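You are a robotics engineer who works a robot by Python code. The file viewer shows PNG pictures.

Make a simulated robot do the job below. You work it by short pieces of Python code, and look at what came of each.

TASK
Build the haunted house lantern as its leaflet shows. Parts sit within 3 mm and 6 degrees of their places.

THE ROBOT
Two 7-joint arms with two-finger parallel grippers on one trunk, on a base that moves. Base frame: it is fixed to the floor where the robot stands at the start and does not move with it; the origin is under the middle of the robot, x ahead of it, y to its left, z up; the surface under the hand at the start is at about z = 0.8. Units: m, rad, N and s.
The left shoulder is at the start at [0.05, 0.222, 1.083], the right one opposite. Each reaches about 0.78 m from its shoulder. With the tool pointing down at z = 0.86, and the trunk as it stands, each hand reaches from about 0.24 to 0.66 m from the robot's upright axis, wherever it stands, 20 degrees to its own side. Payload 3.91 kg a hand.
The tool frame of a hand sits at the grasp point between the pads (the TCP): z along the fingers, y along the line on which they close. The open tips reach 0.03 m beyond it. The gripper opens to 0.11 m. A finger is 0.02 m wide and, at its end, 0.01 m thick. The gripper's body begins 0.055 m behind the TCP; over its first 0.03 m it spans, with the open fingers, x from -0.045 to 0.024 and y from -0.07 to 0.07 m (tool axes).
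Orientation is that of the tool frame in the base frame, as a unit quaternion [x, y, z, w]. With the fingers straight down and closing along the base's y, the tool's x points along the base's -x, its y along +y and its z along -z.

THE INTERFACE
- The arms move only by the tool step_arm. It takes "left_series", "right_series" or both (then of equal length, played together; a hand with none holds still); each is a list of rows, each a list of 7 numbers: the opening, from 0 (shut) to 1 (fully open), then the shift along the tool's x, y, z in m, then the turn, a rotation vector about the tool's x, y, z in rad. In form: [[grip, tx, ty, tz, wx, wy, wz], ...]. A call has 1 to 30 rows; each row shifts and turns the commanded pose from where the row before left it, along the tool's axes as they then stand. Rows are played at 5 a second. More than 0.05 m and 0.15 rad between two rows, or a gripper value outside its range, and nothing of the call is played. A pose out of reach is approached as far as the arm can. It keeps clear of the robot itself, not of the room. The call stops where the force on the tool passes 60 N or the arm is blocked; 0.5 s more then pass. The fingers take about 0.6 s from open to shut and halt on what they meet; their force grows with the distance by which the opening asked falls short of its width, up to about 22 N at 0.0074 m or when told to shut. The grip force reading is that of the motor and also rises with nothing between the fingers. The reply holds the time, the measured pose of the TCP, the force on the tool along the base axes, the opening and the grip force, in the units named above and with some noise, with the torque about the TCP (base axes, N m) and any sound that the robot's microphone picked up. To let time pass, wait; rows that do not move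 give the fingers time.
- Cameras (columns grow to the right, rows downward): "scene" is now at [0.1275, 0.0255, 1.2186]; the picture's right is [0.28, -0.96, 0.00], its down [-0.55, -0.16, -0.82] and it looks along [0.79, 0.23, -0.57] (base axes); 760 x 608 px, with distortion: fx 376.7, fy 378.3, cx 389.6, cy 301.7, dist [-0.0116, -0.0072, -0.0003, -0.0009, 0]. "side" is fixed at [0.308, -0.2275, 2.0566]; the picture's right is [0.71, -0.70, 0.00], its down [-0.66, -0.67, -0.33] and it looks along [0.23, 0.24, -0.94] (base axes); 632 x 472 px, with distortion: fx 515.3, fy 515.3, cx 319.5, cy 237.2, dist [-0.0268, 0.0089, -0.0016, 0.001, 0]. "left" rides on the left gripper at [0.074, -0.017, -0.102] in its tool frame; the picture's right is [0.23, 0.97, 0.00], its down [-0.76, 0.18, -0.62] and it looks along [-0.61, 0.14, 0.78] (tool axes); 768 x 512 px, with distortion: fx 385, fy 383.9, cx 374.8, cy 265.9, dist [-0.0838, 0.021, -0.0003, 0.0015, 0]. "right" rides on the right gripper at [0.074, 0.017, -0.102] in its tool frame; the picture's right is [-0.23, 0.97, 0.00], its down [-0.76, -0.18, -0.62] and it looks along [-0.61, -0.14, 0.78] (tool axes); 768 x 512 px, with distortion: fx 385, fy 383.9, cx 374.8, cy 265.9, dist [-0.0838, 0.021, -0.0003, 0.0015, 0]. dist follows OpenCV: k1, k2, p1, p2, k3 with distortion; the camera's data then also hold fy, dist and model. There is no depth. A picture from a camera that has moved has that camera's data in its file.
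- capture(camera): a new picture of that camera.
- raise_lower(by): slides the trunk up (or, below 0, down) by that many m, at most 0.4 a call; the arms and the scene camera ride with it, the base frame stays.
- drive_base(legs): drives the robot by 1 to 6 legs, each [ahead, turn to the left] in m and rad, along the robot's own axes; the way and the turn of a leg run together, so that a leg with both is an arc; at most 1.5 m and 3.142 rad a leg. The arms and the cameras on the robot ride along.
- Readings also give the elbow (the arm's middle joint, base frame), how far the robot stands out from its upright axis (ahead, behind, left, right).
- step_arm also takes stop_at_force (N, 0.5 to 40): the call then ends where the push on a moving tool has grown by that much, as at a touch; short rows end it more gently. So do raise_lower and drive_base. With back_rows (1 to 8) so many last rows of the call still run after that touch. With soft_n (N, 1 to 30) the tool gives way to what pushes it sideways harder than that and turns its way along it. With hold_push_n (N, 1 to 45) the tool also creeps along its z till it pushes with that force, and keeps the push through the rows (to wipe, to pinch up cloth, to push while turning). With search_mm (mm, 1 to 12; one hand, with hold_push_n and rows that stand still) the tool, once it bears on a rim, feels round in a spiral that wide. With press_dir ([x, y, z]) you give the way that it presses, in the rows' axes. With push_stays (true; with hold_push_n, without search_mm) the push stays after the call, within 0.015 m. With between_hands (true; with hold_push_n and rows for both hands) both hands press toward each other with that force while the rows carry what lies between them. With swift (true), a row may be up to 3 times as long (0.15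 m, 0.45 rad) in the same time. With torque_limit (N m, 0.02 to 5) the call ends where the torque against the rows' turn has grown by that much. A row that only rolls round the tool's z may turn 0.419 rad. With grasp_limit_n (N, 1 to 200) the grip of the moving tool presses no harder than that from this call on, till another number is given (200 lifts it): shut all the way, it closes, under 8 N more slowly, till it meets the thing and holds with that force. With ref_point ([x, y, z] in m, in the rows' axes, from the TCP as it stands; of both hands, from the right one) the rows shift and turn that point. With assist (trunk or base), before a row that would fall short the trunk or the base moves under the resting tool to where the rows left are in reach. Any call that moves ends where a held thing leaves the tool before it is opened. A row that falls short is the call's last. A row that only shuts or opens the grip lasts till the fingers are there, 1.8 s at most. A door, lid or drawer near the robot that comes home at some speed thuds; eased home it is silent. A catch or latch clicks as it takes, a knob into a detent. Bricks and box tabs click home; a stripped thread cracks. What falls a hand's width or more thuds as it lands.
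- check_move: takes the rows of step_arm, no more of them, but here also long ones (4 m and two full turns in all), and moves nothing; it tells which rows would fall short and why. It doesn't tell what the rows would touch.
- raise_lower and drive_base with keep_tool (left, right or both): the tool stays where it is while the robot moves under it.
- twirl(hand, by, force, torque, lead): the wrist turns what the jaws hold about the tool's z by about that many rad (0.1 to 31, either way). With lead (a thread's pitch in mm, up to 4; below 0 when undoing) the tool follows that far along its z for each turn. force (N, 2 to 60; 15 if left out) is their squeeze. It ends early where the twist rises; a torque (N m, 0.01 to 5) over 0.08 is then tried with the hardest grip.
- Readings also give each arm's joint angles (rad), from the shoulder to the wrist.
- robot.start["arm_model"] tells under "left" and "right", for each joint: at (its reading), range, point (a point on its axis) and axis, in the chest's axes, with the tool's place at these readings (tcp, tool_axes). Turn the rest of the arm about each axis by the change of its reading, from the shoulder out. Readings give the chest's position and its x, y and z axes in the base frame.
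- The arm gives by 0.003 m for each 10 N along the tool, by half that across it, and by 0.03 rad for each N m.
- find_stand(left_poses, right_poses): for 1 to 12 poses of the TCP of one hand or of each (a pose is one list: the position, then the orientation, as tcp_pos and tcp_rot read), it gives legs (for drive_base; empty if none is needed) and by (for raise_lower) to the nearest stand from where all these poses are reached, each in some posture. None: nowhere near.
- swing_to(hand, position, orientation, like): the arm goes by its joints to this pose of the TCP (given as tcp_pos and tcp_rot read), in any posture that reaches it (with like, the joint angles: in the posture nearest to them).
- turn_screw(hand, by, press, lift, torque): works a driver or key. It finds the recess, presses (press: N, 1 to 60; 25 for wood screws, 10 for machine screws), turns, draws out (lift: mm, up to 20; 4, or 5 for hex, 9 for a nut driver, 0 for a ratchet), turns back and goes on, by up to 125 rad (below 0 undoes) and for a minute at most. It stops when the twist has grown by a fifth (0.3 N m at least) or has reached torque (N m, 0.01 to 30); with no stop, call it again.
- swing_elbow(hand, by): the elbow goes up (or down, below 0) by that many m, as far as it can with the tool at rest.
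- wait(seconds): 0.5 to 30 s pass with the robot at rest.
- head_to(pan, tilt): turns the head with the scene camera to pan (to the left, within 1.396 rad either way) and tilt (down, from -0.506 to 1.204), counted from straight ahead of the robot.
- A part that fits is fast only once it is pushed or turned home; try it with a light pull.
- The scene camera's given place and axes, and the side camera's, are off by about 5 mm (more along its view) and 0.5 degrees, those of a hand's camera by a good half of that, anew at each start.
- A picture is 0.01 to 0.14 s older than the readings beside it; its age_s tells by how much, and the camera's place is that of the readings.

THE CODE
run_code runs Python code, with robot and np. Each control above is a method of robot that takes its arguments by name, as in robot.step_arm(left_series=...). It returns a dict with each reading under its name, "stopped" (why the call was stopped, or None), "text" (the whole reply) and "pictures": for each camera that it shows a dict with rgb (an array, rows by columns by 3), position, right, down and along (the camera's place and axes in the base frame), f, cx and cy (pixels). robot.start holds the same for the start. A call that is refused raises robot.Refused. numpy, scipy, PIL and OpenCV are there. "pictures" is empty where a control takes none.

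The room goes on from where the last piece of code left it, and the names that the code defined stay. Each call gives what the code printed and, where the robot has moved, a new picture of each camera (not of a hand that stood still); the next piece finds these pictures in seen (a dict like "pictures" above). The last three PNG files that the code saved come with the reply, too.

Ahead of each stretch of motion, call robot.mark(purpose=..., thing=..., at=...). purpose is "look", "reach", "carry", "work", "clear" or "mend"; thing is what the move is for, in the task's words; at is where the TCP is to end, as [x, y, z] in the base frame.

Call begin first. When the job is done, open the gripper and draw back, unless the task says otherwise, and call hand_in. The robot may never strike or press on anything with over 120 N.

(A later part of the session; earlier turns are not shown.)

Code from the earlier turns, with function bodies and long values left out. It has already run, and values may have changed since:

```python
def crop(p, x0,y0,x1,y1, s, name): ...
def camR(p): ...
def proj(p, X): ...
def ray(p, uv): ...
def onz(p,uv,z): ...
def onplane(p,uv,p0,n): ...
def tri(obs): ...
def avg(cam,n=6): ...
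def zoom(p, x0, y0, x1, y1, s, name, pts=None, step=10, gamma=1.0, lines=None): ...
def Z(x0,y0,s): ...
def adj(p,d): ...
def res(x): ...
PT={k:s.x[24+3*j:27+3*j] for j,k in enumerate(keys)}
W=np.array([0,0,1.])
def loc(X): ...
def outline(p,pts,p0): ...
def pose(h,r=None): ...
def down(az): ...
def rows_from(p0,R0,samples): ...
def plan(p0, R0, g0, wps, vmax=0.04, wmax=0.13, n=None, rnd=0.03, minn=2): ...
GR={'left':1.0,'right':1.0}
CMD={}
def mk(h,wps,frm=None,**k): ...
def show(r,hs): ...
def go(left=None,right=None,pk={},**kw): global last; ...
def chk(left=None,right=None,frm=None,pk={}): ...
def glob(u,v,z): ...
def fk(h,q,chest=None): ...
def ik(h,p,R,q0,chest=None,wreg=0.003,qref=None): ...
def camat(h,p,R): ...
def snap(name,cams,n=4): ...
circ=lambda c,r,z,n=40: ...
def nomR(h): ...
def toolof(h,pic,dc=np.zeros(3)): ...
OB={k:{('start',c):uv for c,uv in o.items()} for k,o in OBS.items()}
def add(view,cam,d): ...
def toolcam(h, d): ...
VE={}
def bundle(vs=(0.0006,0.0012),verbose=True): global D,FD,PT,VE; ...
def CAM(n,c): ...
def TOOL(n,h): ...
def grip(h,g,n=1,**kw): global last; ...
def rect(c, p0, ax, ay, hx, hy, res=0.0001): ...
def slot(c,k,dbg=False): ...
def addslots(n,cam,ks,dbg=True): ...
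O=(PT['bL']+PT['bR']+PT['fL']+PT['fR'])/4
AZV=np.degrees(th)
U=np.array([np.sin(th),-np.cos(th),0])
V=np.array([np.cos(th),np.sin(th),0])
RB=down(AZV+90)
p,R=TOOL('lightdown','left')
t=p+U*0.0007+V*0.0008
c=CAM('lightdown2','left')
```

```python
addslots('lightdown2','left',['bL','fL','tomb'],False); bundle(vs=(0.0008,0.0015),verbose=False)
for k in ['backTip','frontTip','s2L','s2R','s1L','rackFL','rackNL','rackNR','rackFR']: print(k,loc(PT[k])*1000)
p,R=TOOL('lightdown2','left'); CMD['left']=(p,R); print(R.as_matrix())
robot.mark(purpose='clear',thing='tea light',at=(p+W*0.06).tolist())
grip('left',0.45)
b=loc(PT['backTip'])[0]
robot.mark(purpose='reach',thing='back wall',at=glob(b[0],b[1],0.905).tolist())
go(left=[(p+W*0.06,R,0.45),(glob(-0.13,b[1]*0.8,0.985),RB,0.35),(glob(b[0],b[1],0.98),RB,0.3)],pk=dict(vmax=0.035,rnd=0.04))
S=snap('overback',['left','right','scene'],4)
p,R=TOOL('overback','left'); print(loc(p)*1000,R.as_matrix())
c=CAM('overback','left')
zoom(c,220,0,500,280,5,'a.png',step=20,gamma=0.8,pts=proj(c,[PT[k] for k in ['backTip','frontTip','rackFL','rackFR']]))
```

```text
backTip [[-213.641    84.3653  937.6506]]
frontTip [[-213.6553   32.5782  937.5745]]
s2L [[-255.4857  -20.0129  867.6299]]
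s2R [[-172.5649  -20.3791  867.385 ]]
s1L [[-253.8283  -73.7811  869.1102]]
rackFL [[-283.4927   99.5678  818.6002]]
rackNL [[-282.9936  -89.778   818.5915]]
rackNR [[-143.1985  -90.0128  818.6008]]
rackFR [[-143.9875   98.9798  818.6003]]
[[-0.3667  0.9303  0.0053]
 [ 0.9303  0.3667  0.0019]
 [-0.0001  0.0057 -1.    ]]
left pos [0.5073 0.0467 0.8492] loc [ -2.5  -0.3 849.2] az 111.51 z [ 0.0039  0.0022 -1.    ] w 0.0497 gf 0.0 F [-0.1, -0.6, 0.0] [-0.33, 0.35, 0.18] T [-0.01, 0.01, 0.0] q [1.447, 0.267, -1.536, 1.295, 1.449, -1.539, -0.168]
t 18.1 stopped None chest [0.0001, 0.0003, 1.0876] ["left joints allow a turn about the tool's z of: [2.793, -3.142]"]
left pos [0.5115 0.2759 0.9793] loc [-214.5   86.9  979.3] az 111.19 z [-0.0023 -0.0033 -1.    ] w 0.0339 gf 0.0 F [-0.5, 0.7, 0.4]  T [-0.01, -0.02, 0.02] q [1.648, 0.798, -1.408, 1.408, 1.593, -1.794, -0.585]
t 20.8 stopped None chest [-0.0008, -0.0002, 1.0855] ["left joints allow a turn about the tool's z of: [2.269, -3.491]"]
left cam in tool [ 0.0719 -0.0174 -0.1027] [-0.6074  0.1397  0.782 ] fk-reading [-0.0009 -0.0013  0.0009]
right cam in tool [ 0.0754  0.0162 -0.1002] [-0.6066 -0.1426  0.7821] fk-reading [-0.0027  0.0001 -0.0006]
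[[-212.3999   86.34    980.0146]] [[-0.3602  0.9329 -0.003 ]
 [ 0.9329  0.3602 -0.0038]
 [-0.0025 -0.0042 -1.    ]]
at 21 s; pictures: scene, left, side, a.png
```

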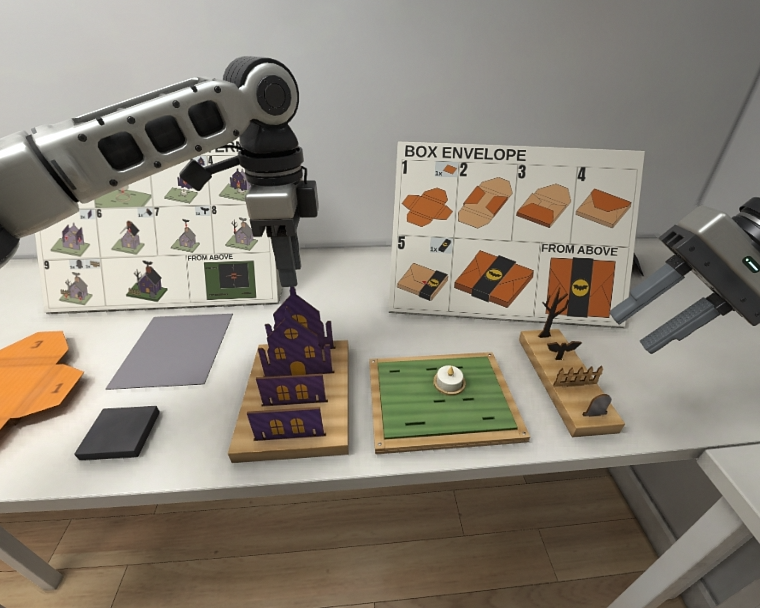

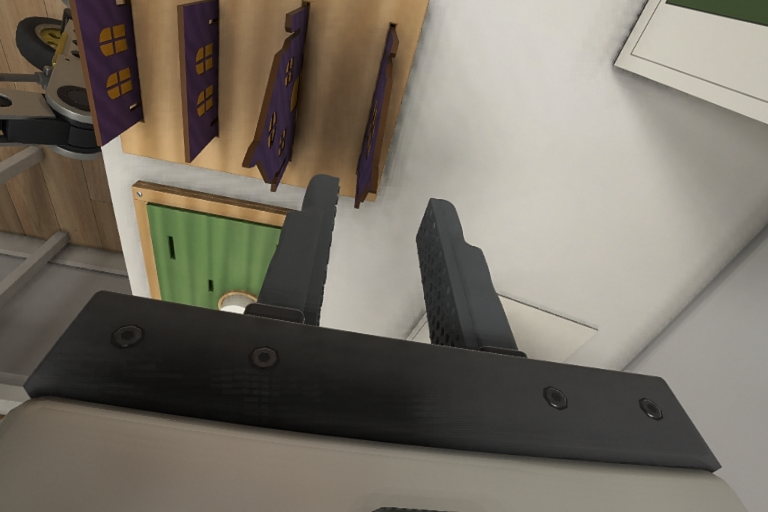

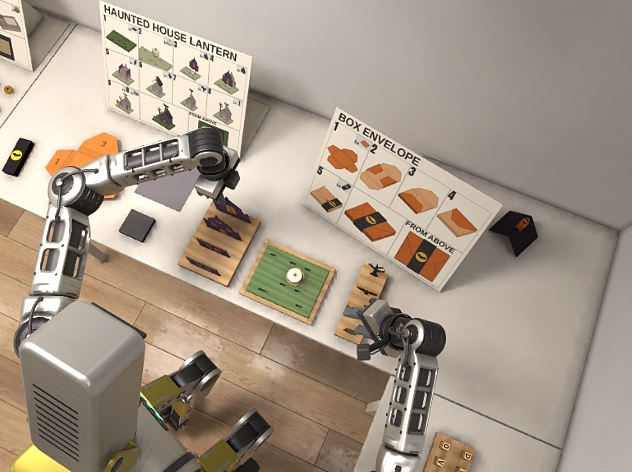

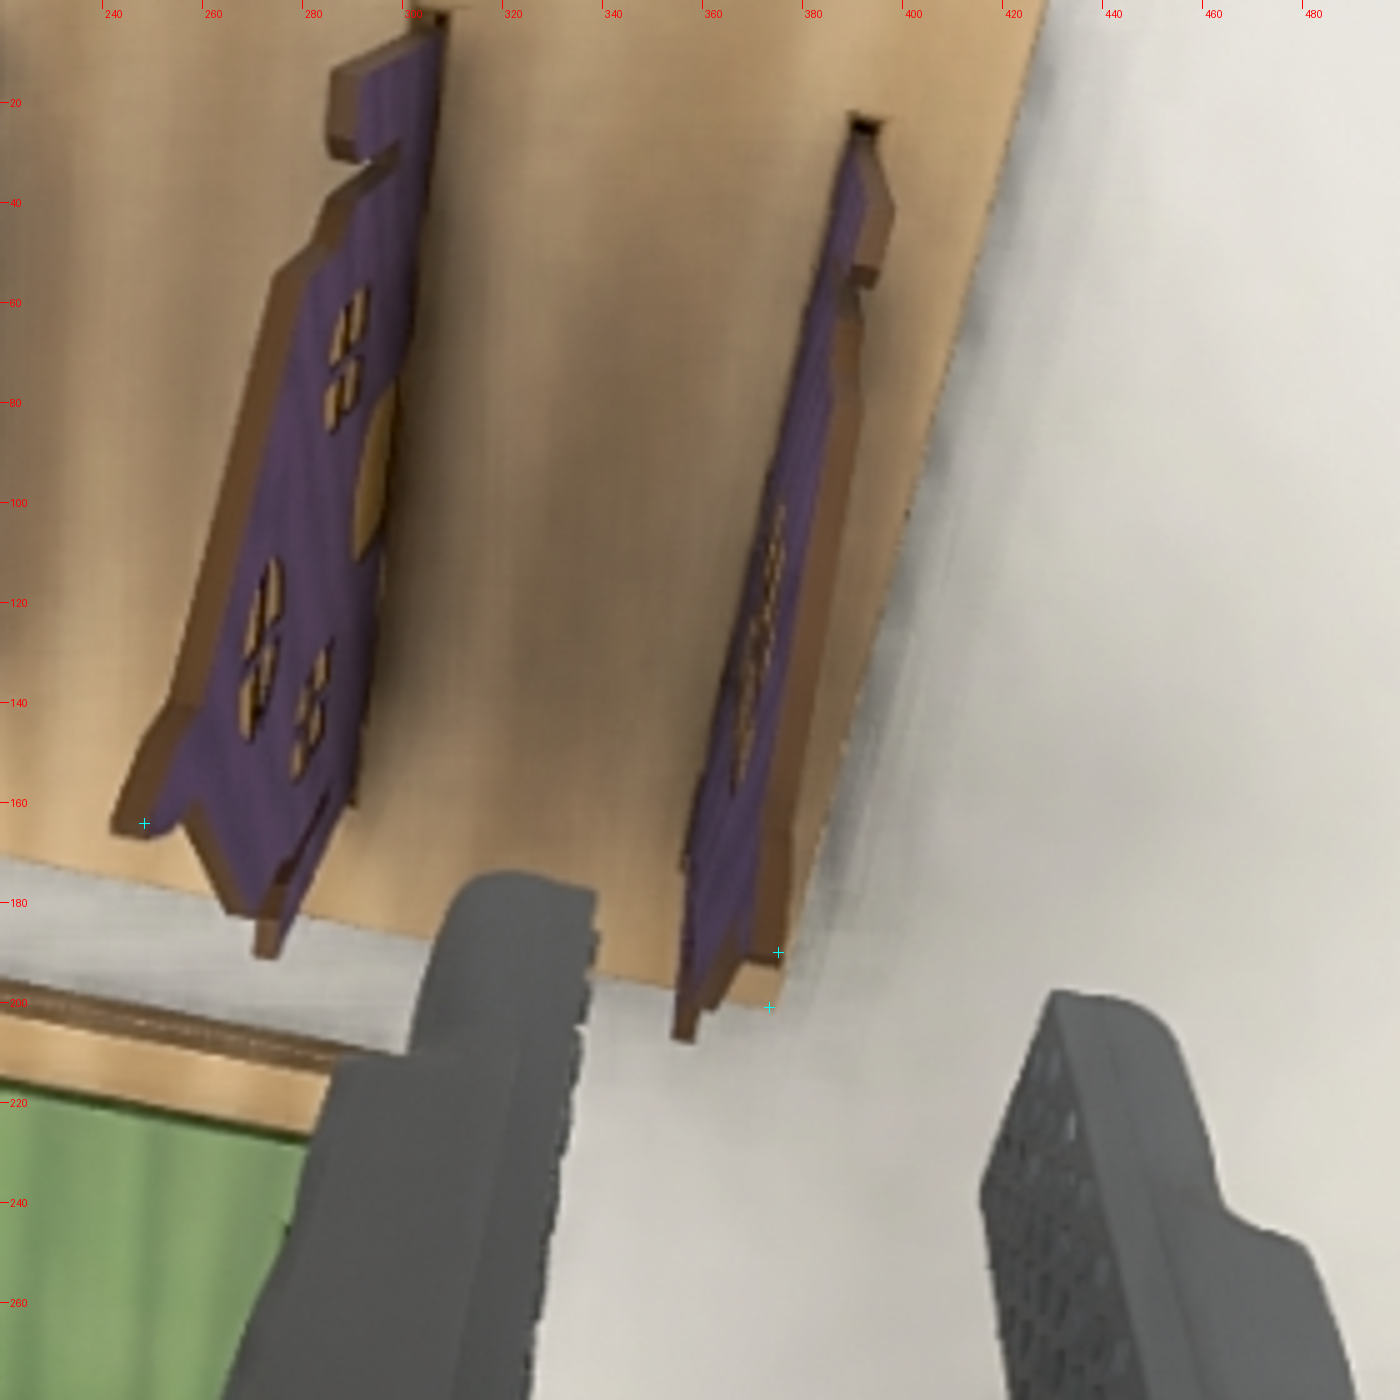

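```python
z=Z(220,0,5)
add('overback','left',{'backTip':z(762,964),'frontTip':z(128,835),'rackFR':z(779,1011)})
addslots('overback','left',['fence','fL']); addslots('overback','scene',['tree','fL','fR','fence','tomb','bR'],False)
addslots('overback','right',['tree','fL','fR','tomb','bR'],False)
c=CAM('overback','left')
zoom(c,60,0,260,220,6,'a.png',step=20,gamma=0.8,pts=proj(c,[PT[k] for k in ['s1L','s2L','s2R','rackNR','sNL']]))
bundle(vs=(0.0008,0.0015))
c=CAM('overback','left'); p,R=TOOL('overback','left'); print(loc(p)*1000)
for nm,q,h in [('tip',[(745,961),(780,967)],0.9376),('nearpost',[(866,205),(894,209)],0.8705),('farpost',[(672,1039),(695,1043)],0.8705),('shoulder',[(833,398),(864,403)],0.889),('slot',[(852,117),(882,121)],0.8186),('ftip',[(110,832),(146,839)],0.9376),('fnear',[(331,70),(360,74)],0.8705),('ffar',[(254,956),(278,960)],0.8705)]:
    X=loc(onz(c,[z(*a) for a in q],h))*1000; print(nm,X.ravel(),X.mean(0))
for k in ['backTip','frontTip']: print(loc(PT[k])*1000)
```

```text
fence [24.65  4.36] [0.     0.0001 0.    ]
fL [15.13  4.67] [-0.0004  0.      0.    ]
('start', 'scene') rms 0.19 []
('start', 'right') rms 0.15 []
('start', 'left') rms 0.17 []
('start', 'side') rms 0.25 []
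('atlight', 'right') rms 0.1 []
('overring', 'left') rms 0.08 []
('overring', 'right') rms 0.12 []
('overring', 'scene') rms 0.1 []
('overback', 'scene') rms 0.54 [('bR', [-1.8, 0.3])]
('overback', 'right') rms 0.09 []
('lightdown', 'left') rms 0.19 []
('lightdown2', 'left') rms 0.15 []
('lightdown', 'right') rms 0.16 []
('overback', 'left') rms 0.12 []
('overlight', 'left') rms 0.09 []
('atlight', 'left') rms 0.01 []
left fing [[0.0, 0.1], [-0.0, 0.1], [0.2, -0.1], [-0.2, 0.1]]
right fing [[-0.1, 0.0], [0.2, 0.3], [-0.0, 0.1], [-0.2, -0.6]]
cost 50.04118115545727 FD [-0.0004 -0.0001  0.0005]
scene [ 0.3287  2.4024  3.2494 -9.1476  4.3751 -7.5026]
side [-0.216  -0.6023 -1.3519 -1.4776 10.0076  1.7947]
left [-2.345  -1.049   1.066  -2.2423  3.3881 -1.2884]
right [-2.2809  1.6769 -0.2064 -2.9367  4.8366 -2.3002]
('atlight', 'left') [ 0.1 -0.2 -0.   0.1  0.  -0. ]
('atlight', 'right') [ 0.3 -0.1 -0.5  0.4  0.4  0.3]
('lightdown', 'left') [-0.6  0.2  0.  -0.5 -0.1 -1.2]
('lightdown', 'right') [ 0.1  0.5 -0.1 -0.4  0.   0.2]
('lightdown2', 'left') [-0.   1.   0.2 -0.5 -0.1  0.4]
('overback', 'left') [ 0.6 -0.5 -0.2 -0.2 -0.8 -0.5]
('overback', 'right') [ 0.1  0.4 -0.1 -0.4  0.   0.4]
('overback', 'scene') [ 0.1 -0.   0.3 -0.  -0.2 -0.1]
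('overlight', 'left') [-0.2  0.1  0.5  0.  -0.2 -0.1]
('overring', 'left') [ 0.1 -1.4 -0.1  0.6  0.2  0.3]
('overring', 'right') [ 0.2  0.3 -0.  -0.3  0.2  0.1]
('overring', 'scene') [ 0.   0.   0.1 -0.  -0.1 -0. ]
('start', 'left') [-0.7 -0.7 -0.1  0.8  1.4  1.4]
('start', 'right') [ 0.5 -0.2 -0.3  0.3  0.7  0.3]
[[-213.041    86.7262  979.8578]]
tip [-213.024    82.1273  937.6    -213.1398   85.0659  937.6   ] [-213.0819   83.5966  937.6   ]
nearpost [-261.2866   82.1213  870.5    -261.5659   84.8501  870.5   ] [-261.4262   83.4857  870.5   ]
farpost [-165.5181   82.1729  870.5    -165.6059   85.0863  870.5   ] [-165.562    83.6296  870.5   ]
shoulder [-247.0791   82.0269  889.     -247.3066   84.9418  889.    ] [-247.1928   83.4844  889.    ]
slot [-263.7268   81.5642  818.6    -264.1271   85.1196  818.6   ] [-263.927    83.3419  818.6   ]
ftip [-213.0511   30.1471  937.6    -213.0624   33.0279  937.6   ] [-213.0567   31.5875  937.6   ]
fnear [-261.545    30.1805  870.5    -261.781    32.9012  870.5   ] [-261.663    31.5409  870.5   ]
ffar [-165.5315   30.102   870.5    -165.6286   33.0349  870.5   ] [-165.58     31.5684  870.5   ]
[[-213.6062   83.4819  938.6148]]
[[-213.6135   31.8505  938.5261]]
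at 21 s; pictures: a.png
```

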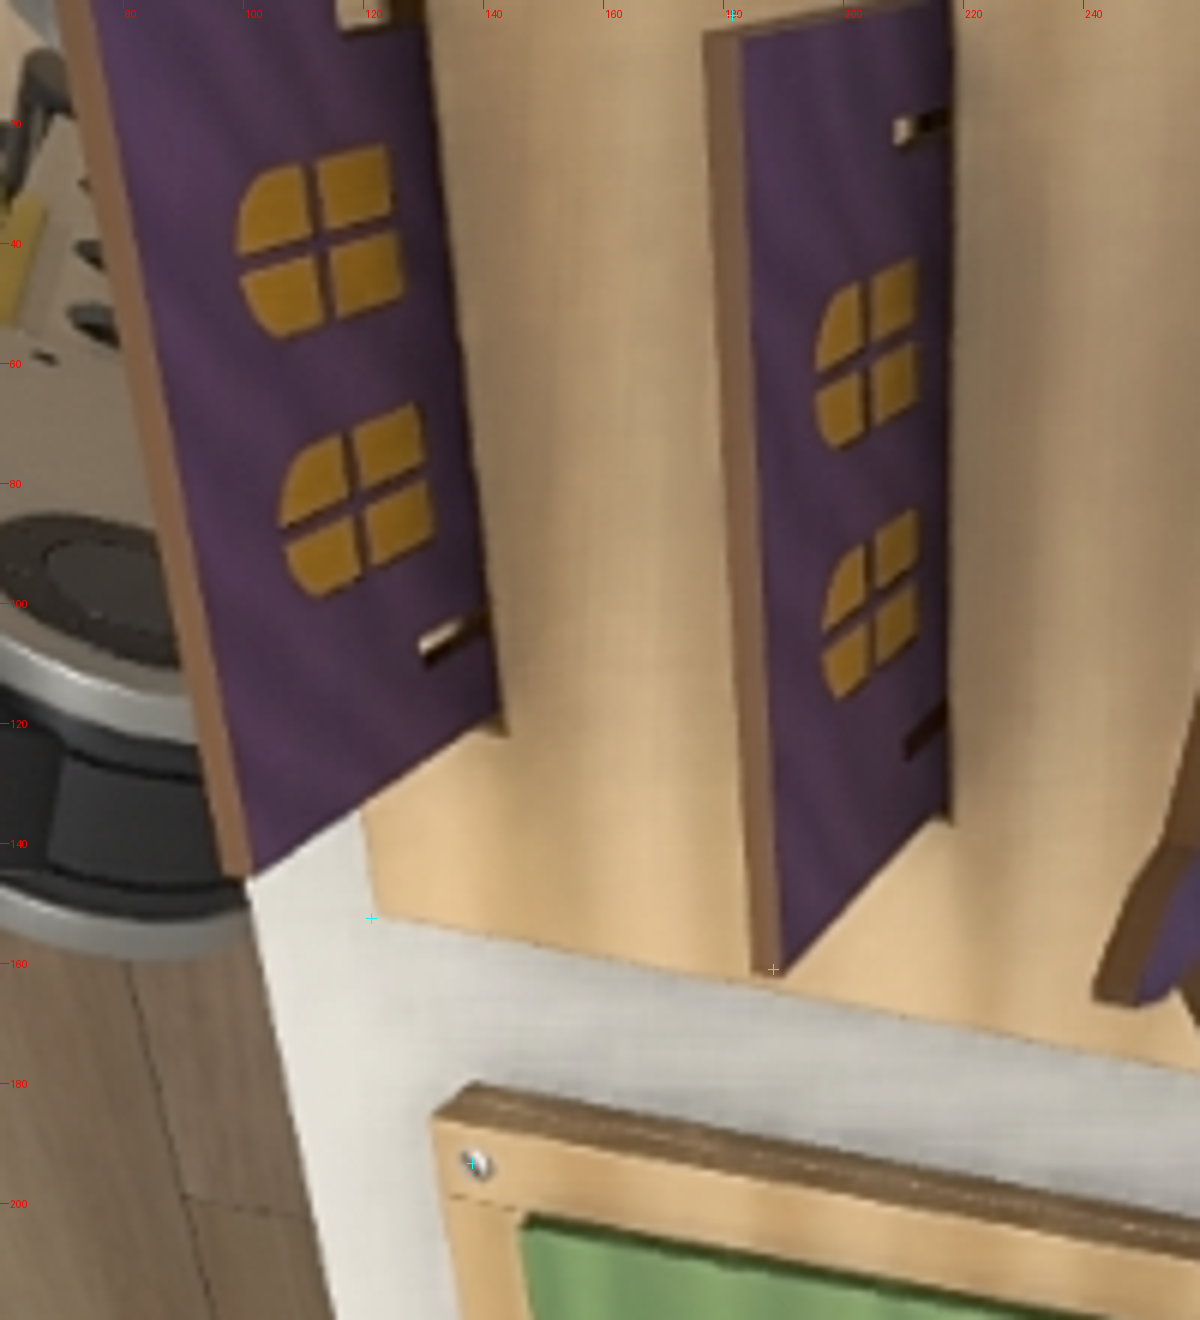

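```python
del OB['bR'][('overback','scene')]
z=Z(60,0,6)
add('overback','left',{'s2L':z(722,36),'s2R':z(768,973),'rackNR':z(378,914),'sNL':z(477,1164)})
CMD['left']=TOOL('overback','left')
go(left=[(glob(-0.2135,0.0835,0.955),RB,0.25),(glob(-0.2135,0.0835,0.905),RB,0.16)],pk=dict(vmax=0.02,rnd=0.01))
S=snap('atback',['left','scene'],4)
p,R=TOOL('atback','left'); print(loc(p)*1000,R.as_matrix())
def gable(u0,v0,z0=0.8705):
    h=[(0,68),(4.3,58),(4.1,50),(33.2,18.8),(33,4),(36.3,-1),(36.3,-30),(39.7,-30),(39.7,-2),(42,0),(48,0),(48,-52)]
    pts=h[::-1]+[(-a,b) for a,b in h[1:]]
    return np.array([glob(u0+a/1000,v0,z0+b/1000) for a,b in pts])
c=CAM('atback','left')
zoom(c,280,40,480,330,4.5,'a.png',step=20,gamma=0.7,lines=[proj(c,gable(-0.2135,0.082)),proj(c,gable(-0.2135,0.085))])
```

```text
left pos [0.5075 0.2734 0.9046] loc [-213.7   82.3  904.6] az 111.44 z [ 0.0029  0.0077 -1.    ] w 0.0182 gf 0.0 F [0.6, 1.2, 0.5]  T [-0.05, 0.0, 0.0] q [1.503, 0.833, -1.438, 1.482, 1.51, -1.649, -0.553]
t 22.4 stopped None chest [-0.0009, -0.0001, 1.0855] ["left joints allow a turn about the tool's z of: [2.443, -3.491]"]
left cam in tool [ 0.0735 -0.0165 -0.1017] [-0.609   0.1391  0.7809] fk-reading [-0.0012  0.0003  0.0004]
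[[-212.9108   82.5675  904.4692]] [[-0.3644  0.9313  0.0021]
 [ 0.9313  0.3643  0.0051]
 [ 0.004   0.0038 -1.    ]]
at 22 s; pictures: scene, left, side, a.png
```

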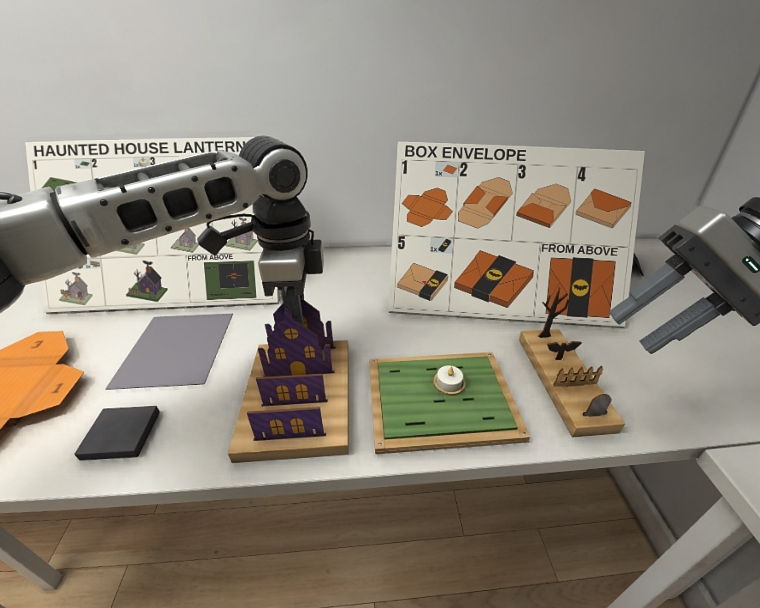

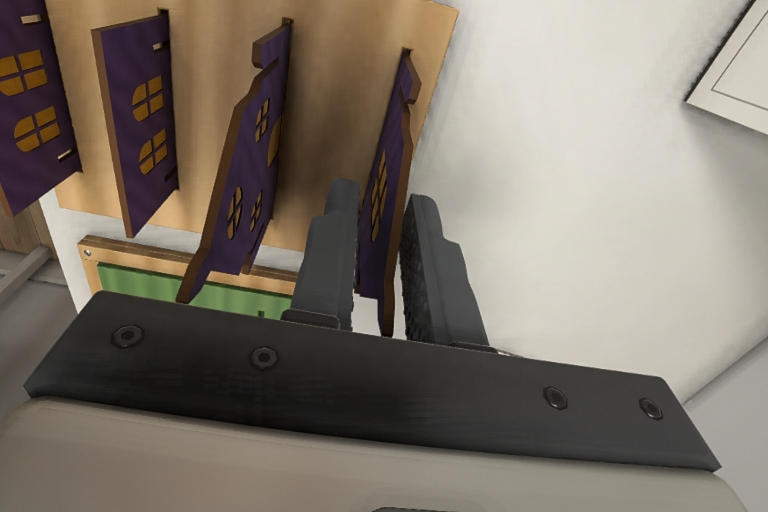

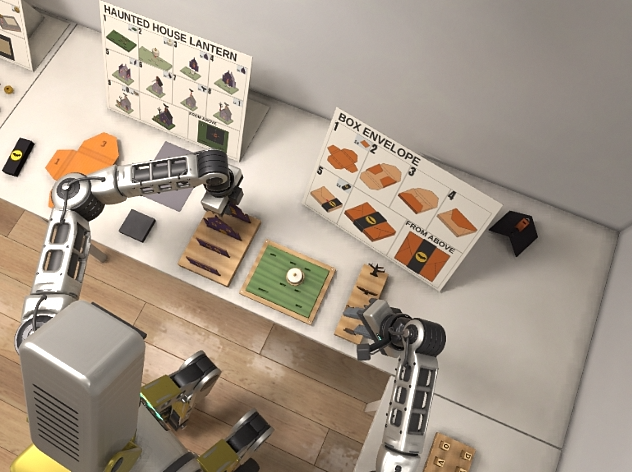

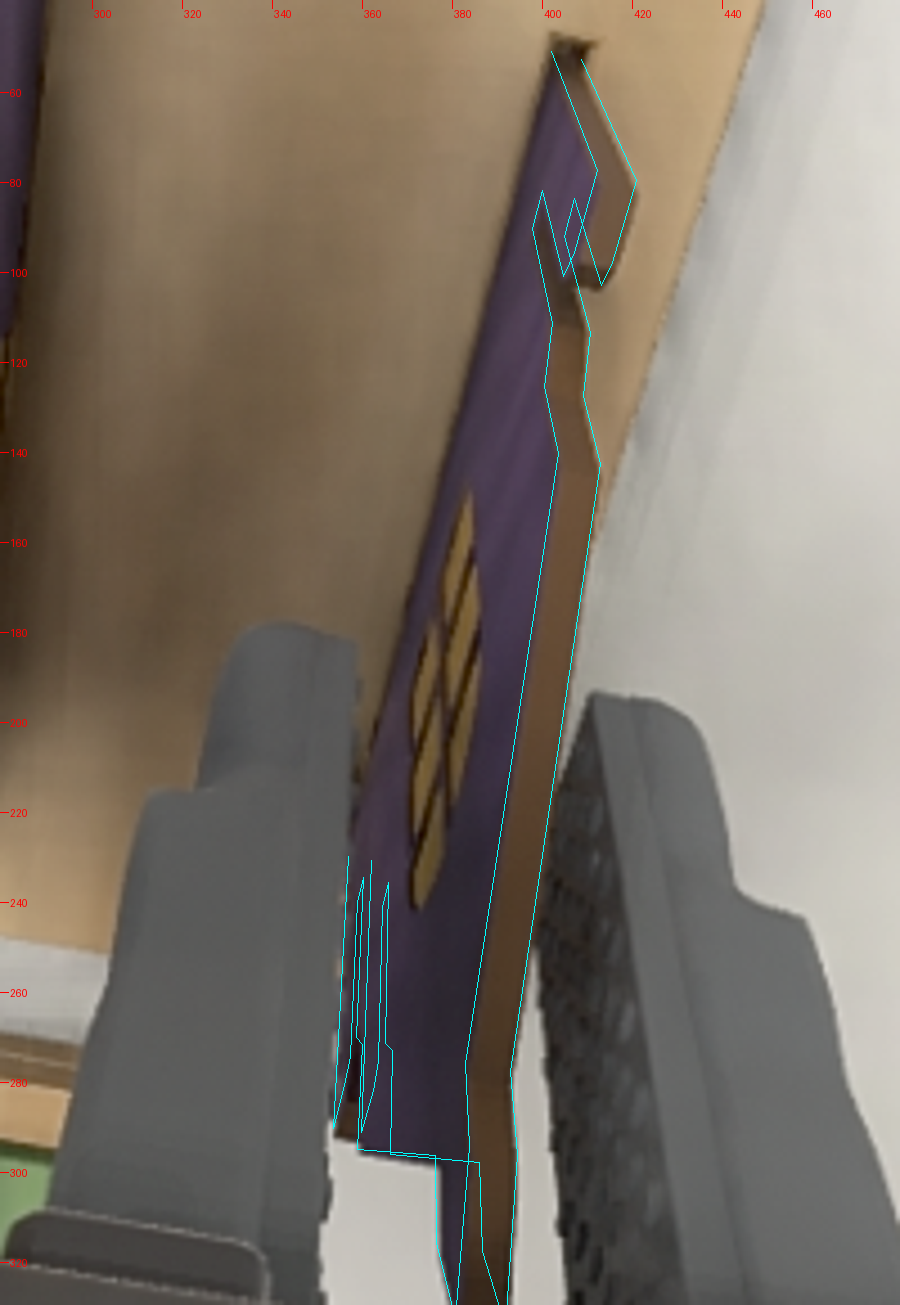

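```python
last=robot.step_arm(left_series=[[0.08,0,0.0008,0,0,0,0],[0,0,0,0,0,0,0]],grasp_limit_n=200); GR['left']=0
last=robot.step_arm(left_series=[[0,0,0,0,0,0,0]]); show(last,['left'])
S=snap('gripback',['left'],3)
p,R=TOOL('gripback','left'); print(loc(p)*1000)
CMD['left']=(p,R)
F=np.array(last['left_ft_force'])
if last['left_gripper_width']<0.005 and np.linalg.norm(F)<8:
    robot.mark(purpose='carry',thing='back wall',at=glob(0,0.03,0.905).tolist())
    go(left=[(p+W*0.025,R,0)],pk=dict(vmax=0.01),stop_at_force=12)
    if not last['stopped']:
        go(left=[(p+W*0.045,R,0),(glob(-0.09,0.075,0.955),RB,0),(glob(0,0.03,0.955),RB,0),(glob(0,0.03,0.933),RB,0)],pk=dict(vmax=0.028,rnd=0.025))
        S=snap('backover',['left','right','scene'],5)
        p,R=TOOL('backover','left'); print(loc(p)*1000,R.as_matrix())
```

```text
left pos [0.5064 0.273  0.9049] loc [-213.7   81.1  904.9] az 111.44 z [ 0.0001  0.0072 -1.    ] w 0.0028 gf 22.1 F [0.0, -0.7, 0.1] [-0.71, -0.05, -0.52] T [-0.01, 0.04, -0.05] q [1.503, 0.829, -1.436, 1.475, 1.511, -1.651, -0.557]
t 23.5 stopped None chest [-0.0009, -0.0001, 1.0855] ["left joints allow a turn about the tool's z of: [2.443, -3.491]"]
left cam in tool [ 0.0751 -0.0149 -0.102 ] [-0.6086  0.1424  0.7804] fk-reading [0.0009 0.0003 0.0006]
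[[-214.5366   83.4189  905.1371]]
left pos [0.5077 0.2734 0.9294] loc [-213.6   82.5  929.4] az 111.6 z [ 0.0028  0.0077 -1.    ] w 0.0028 gf 21.7 F [0.0, -0.1, 0.0]  T [0.0, 0.01, 0.01] q [1.529, 0.826, -1.417, 1.473, 1.524, -1.691, -0.555]
t 25.1 stopped None chest [-0.0008, -0.0008, 1.0903] ["left joints allow a turn about the tool's z of: [2.443, -3.491]"]
left pos [0.5333 0.0551 0.9326] loc [ -0.9  27.  932.6] az 111.35 z [ 0.  0. -1.] w 0.0028 gf 21.6 F [0.0, 0.3, -0.2]  T [-0.03, -0.04, 0.05] q [1.538, 0.227, -1.405, 1.154, 1.475, -1.698, -0.279]
t 27.8 stopped None chest [-0.0011, -0.0002, 1.0938] ["left joints allow a turn about the tool's z of: [2.618, -3.316]"]
left cam in tool [ 0.0732 -0.015  -0.1025] [-0.6083  0.1452  0.7803] fk-reading [ 0.0001 -0.0009  0.0008]
right cam in tool [ 0.0755  0.0163 -0.1002] [-0.6066 -0.1427  0.7822] fk-reading [-0.0027 -0.0007 -0.0014]
[[  0.0805  29.5176 933.305 ]] [[-0.366   0.9306  0.0039]
 [ 0.9306  0.366  -0.0006]
 [-0.002   0.0035 -1.    ]]
at 28 s; pictures: scene, left, side
```

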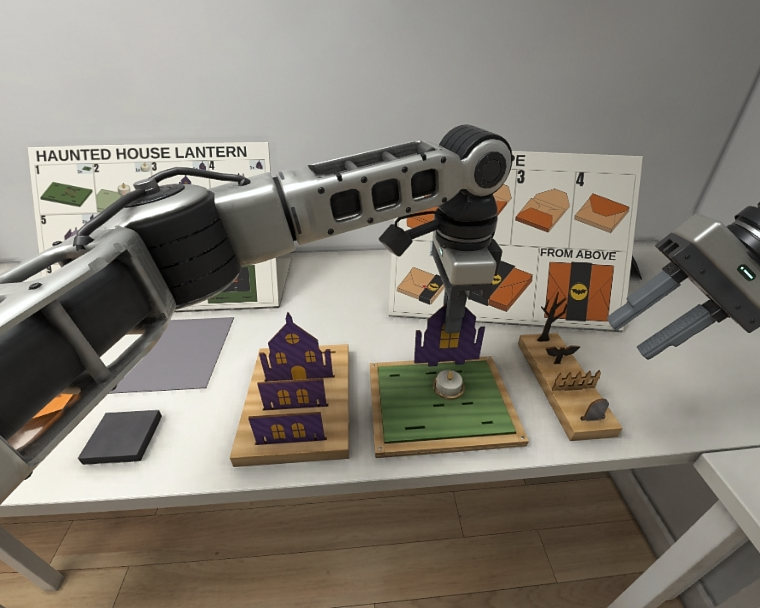

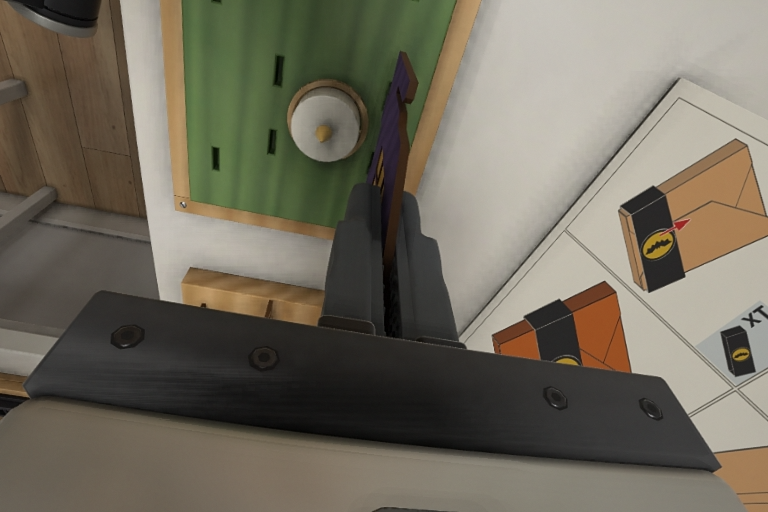

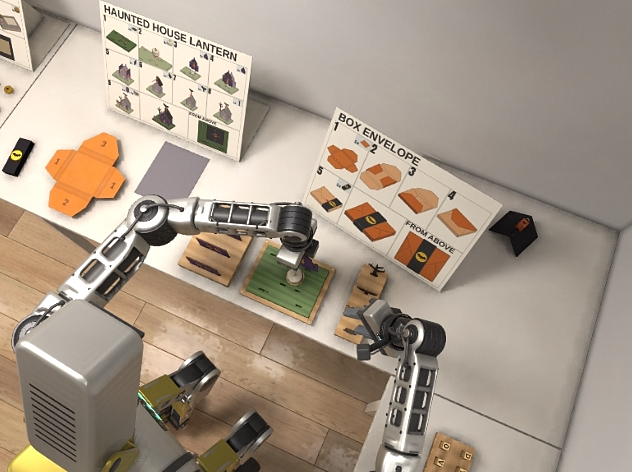

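```python
addslots('backover','left',['fL','fR','tomb']); addslots('backover','right',['fL','fR','tomb','bR']); addslots('backover','scene',['tree','fL','fR','fence','tomb'],False)
bundle(vs=(0.0008,0.0015),verbose=False)
p,R=TOOL('backover','left'); print(loc(p)*1000,R.as_matrix(),VE[('backover','left')])
l=loc(p)[0]; u0=l[0]+0.001; v0=l[1]; z0=l[2]-0.0346
def ov(n,cam,box,s,name,lines,pts=None,gamma=0.7):
    c=CAM(n,cam); zoom(c,*box,s,name,step=10,gamma=gamma,lines=[proj(c,L) for L in lines],pts=None if pts is None else proj(c,pts))
ov('backover','right',(440,30,620,190),8,'a.png',[gable(u0,v0-0.0015,z0)])
ov('backover','scene',(400,295,500,405),12,'b.png',[gable(u0,v0-0.0015,z0)])
ov('backover','left',(340,40,440,200),8,'c.png',[gable(u0,v0-0.0015,z0)])
```

```text
fL [16.1   4.78] [0.0006 0.0011 0.    ]
fR [15.53  4.73] [0.0008 0.0009 0.    ]
tomb [15.11  4.47] [0.0007 0.001  0.    ]
fL [16.14  4.46] [-0.0005 -0.0004  0.    ]
fR [15.62  4.51] [-0.0002 -0.0005  0.    ]
tomb [15.29  4.26] [-0.0003 -0.0004  0.    ]
bR [15.78  4.49] [-0.0006 -0.0005  0.    ]
[[ -0.3353  28.6195 933.1464]] [[-0.3658  0.9307  0.0033]
 [ 0.9307  0.3658 -0.0004]
 [-0.0016  0.0029 -1.    ]] [-0.0007 -0.0005 -0.0003  0.0005 -0.0005 -0.0001]
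at 28 s; pictures: a.png, b.png, c.png
```

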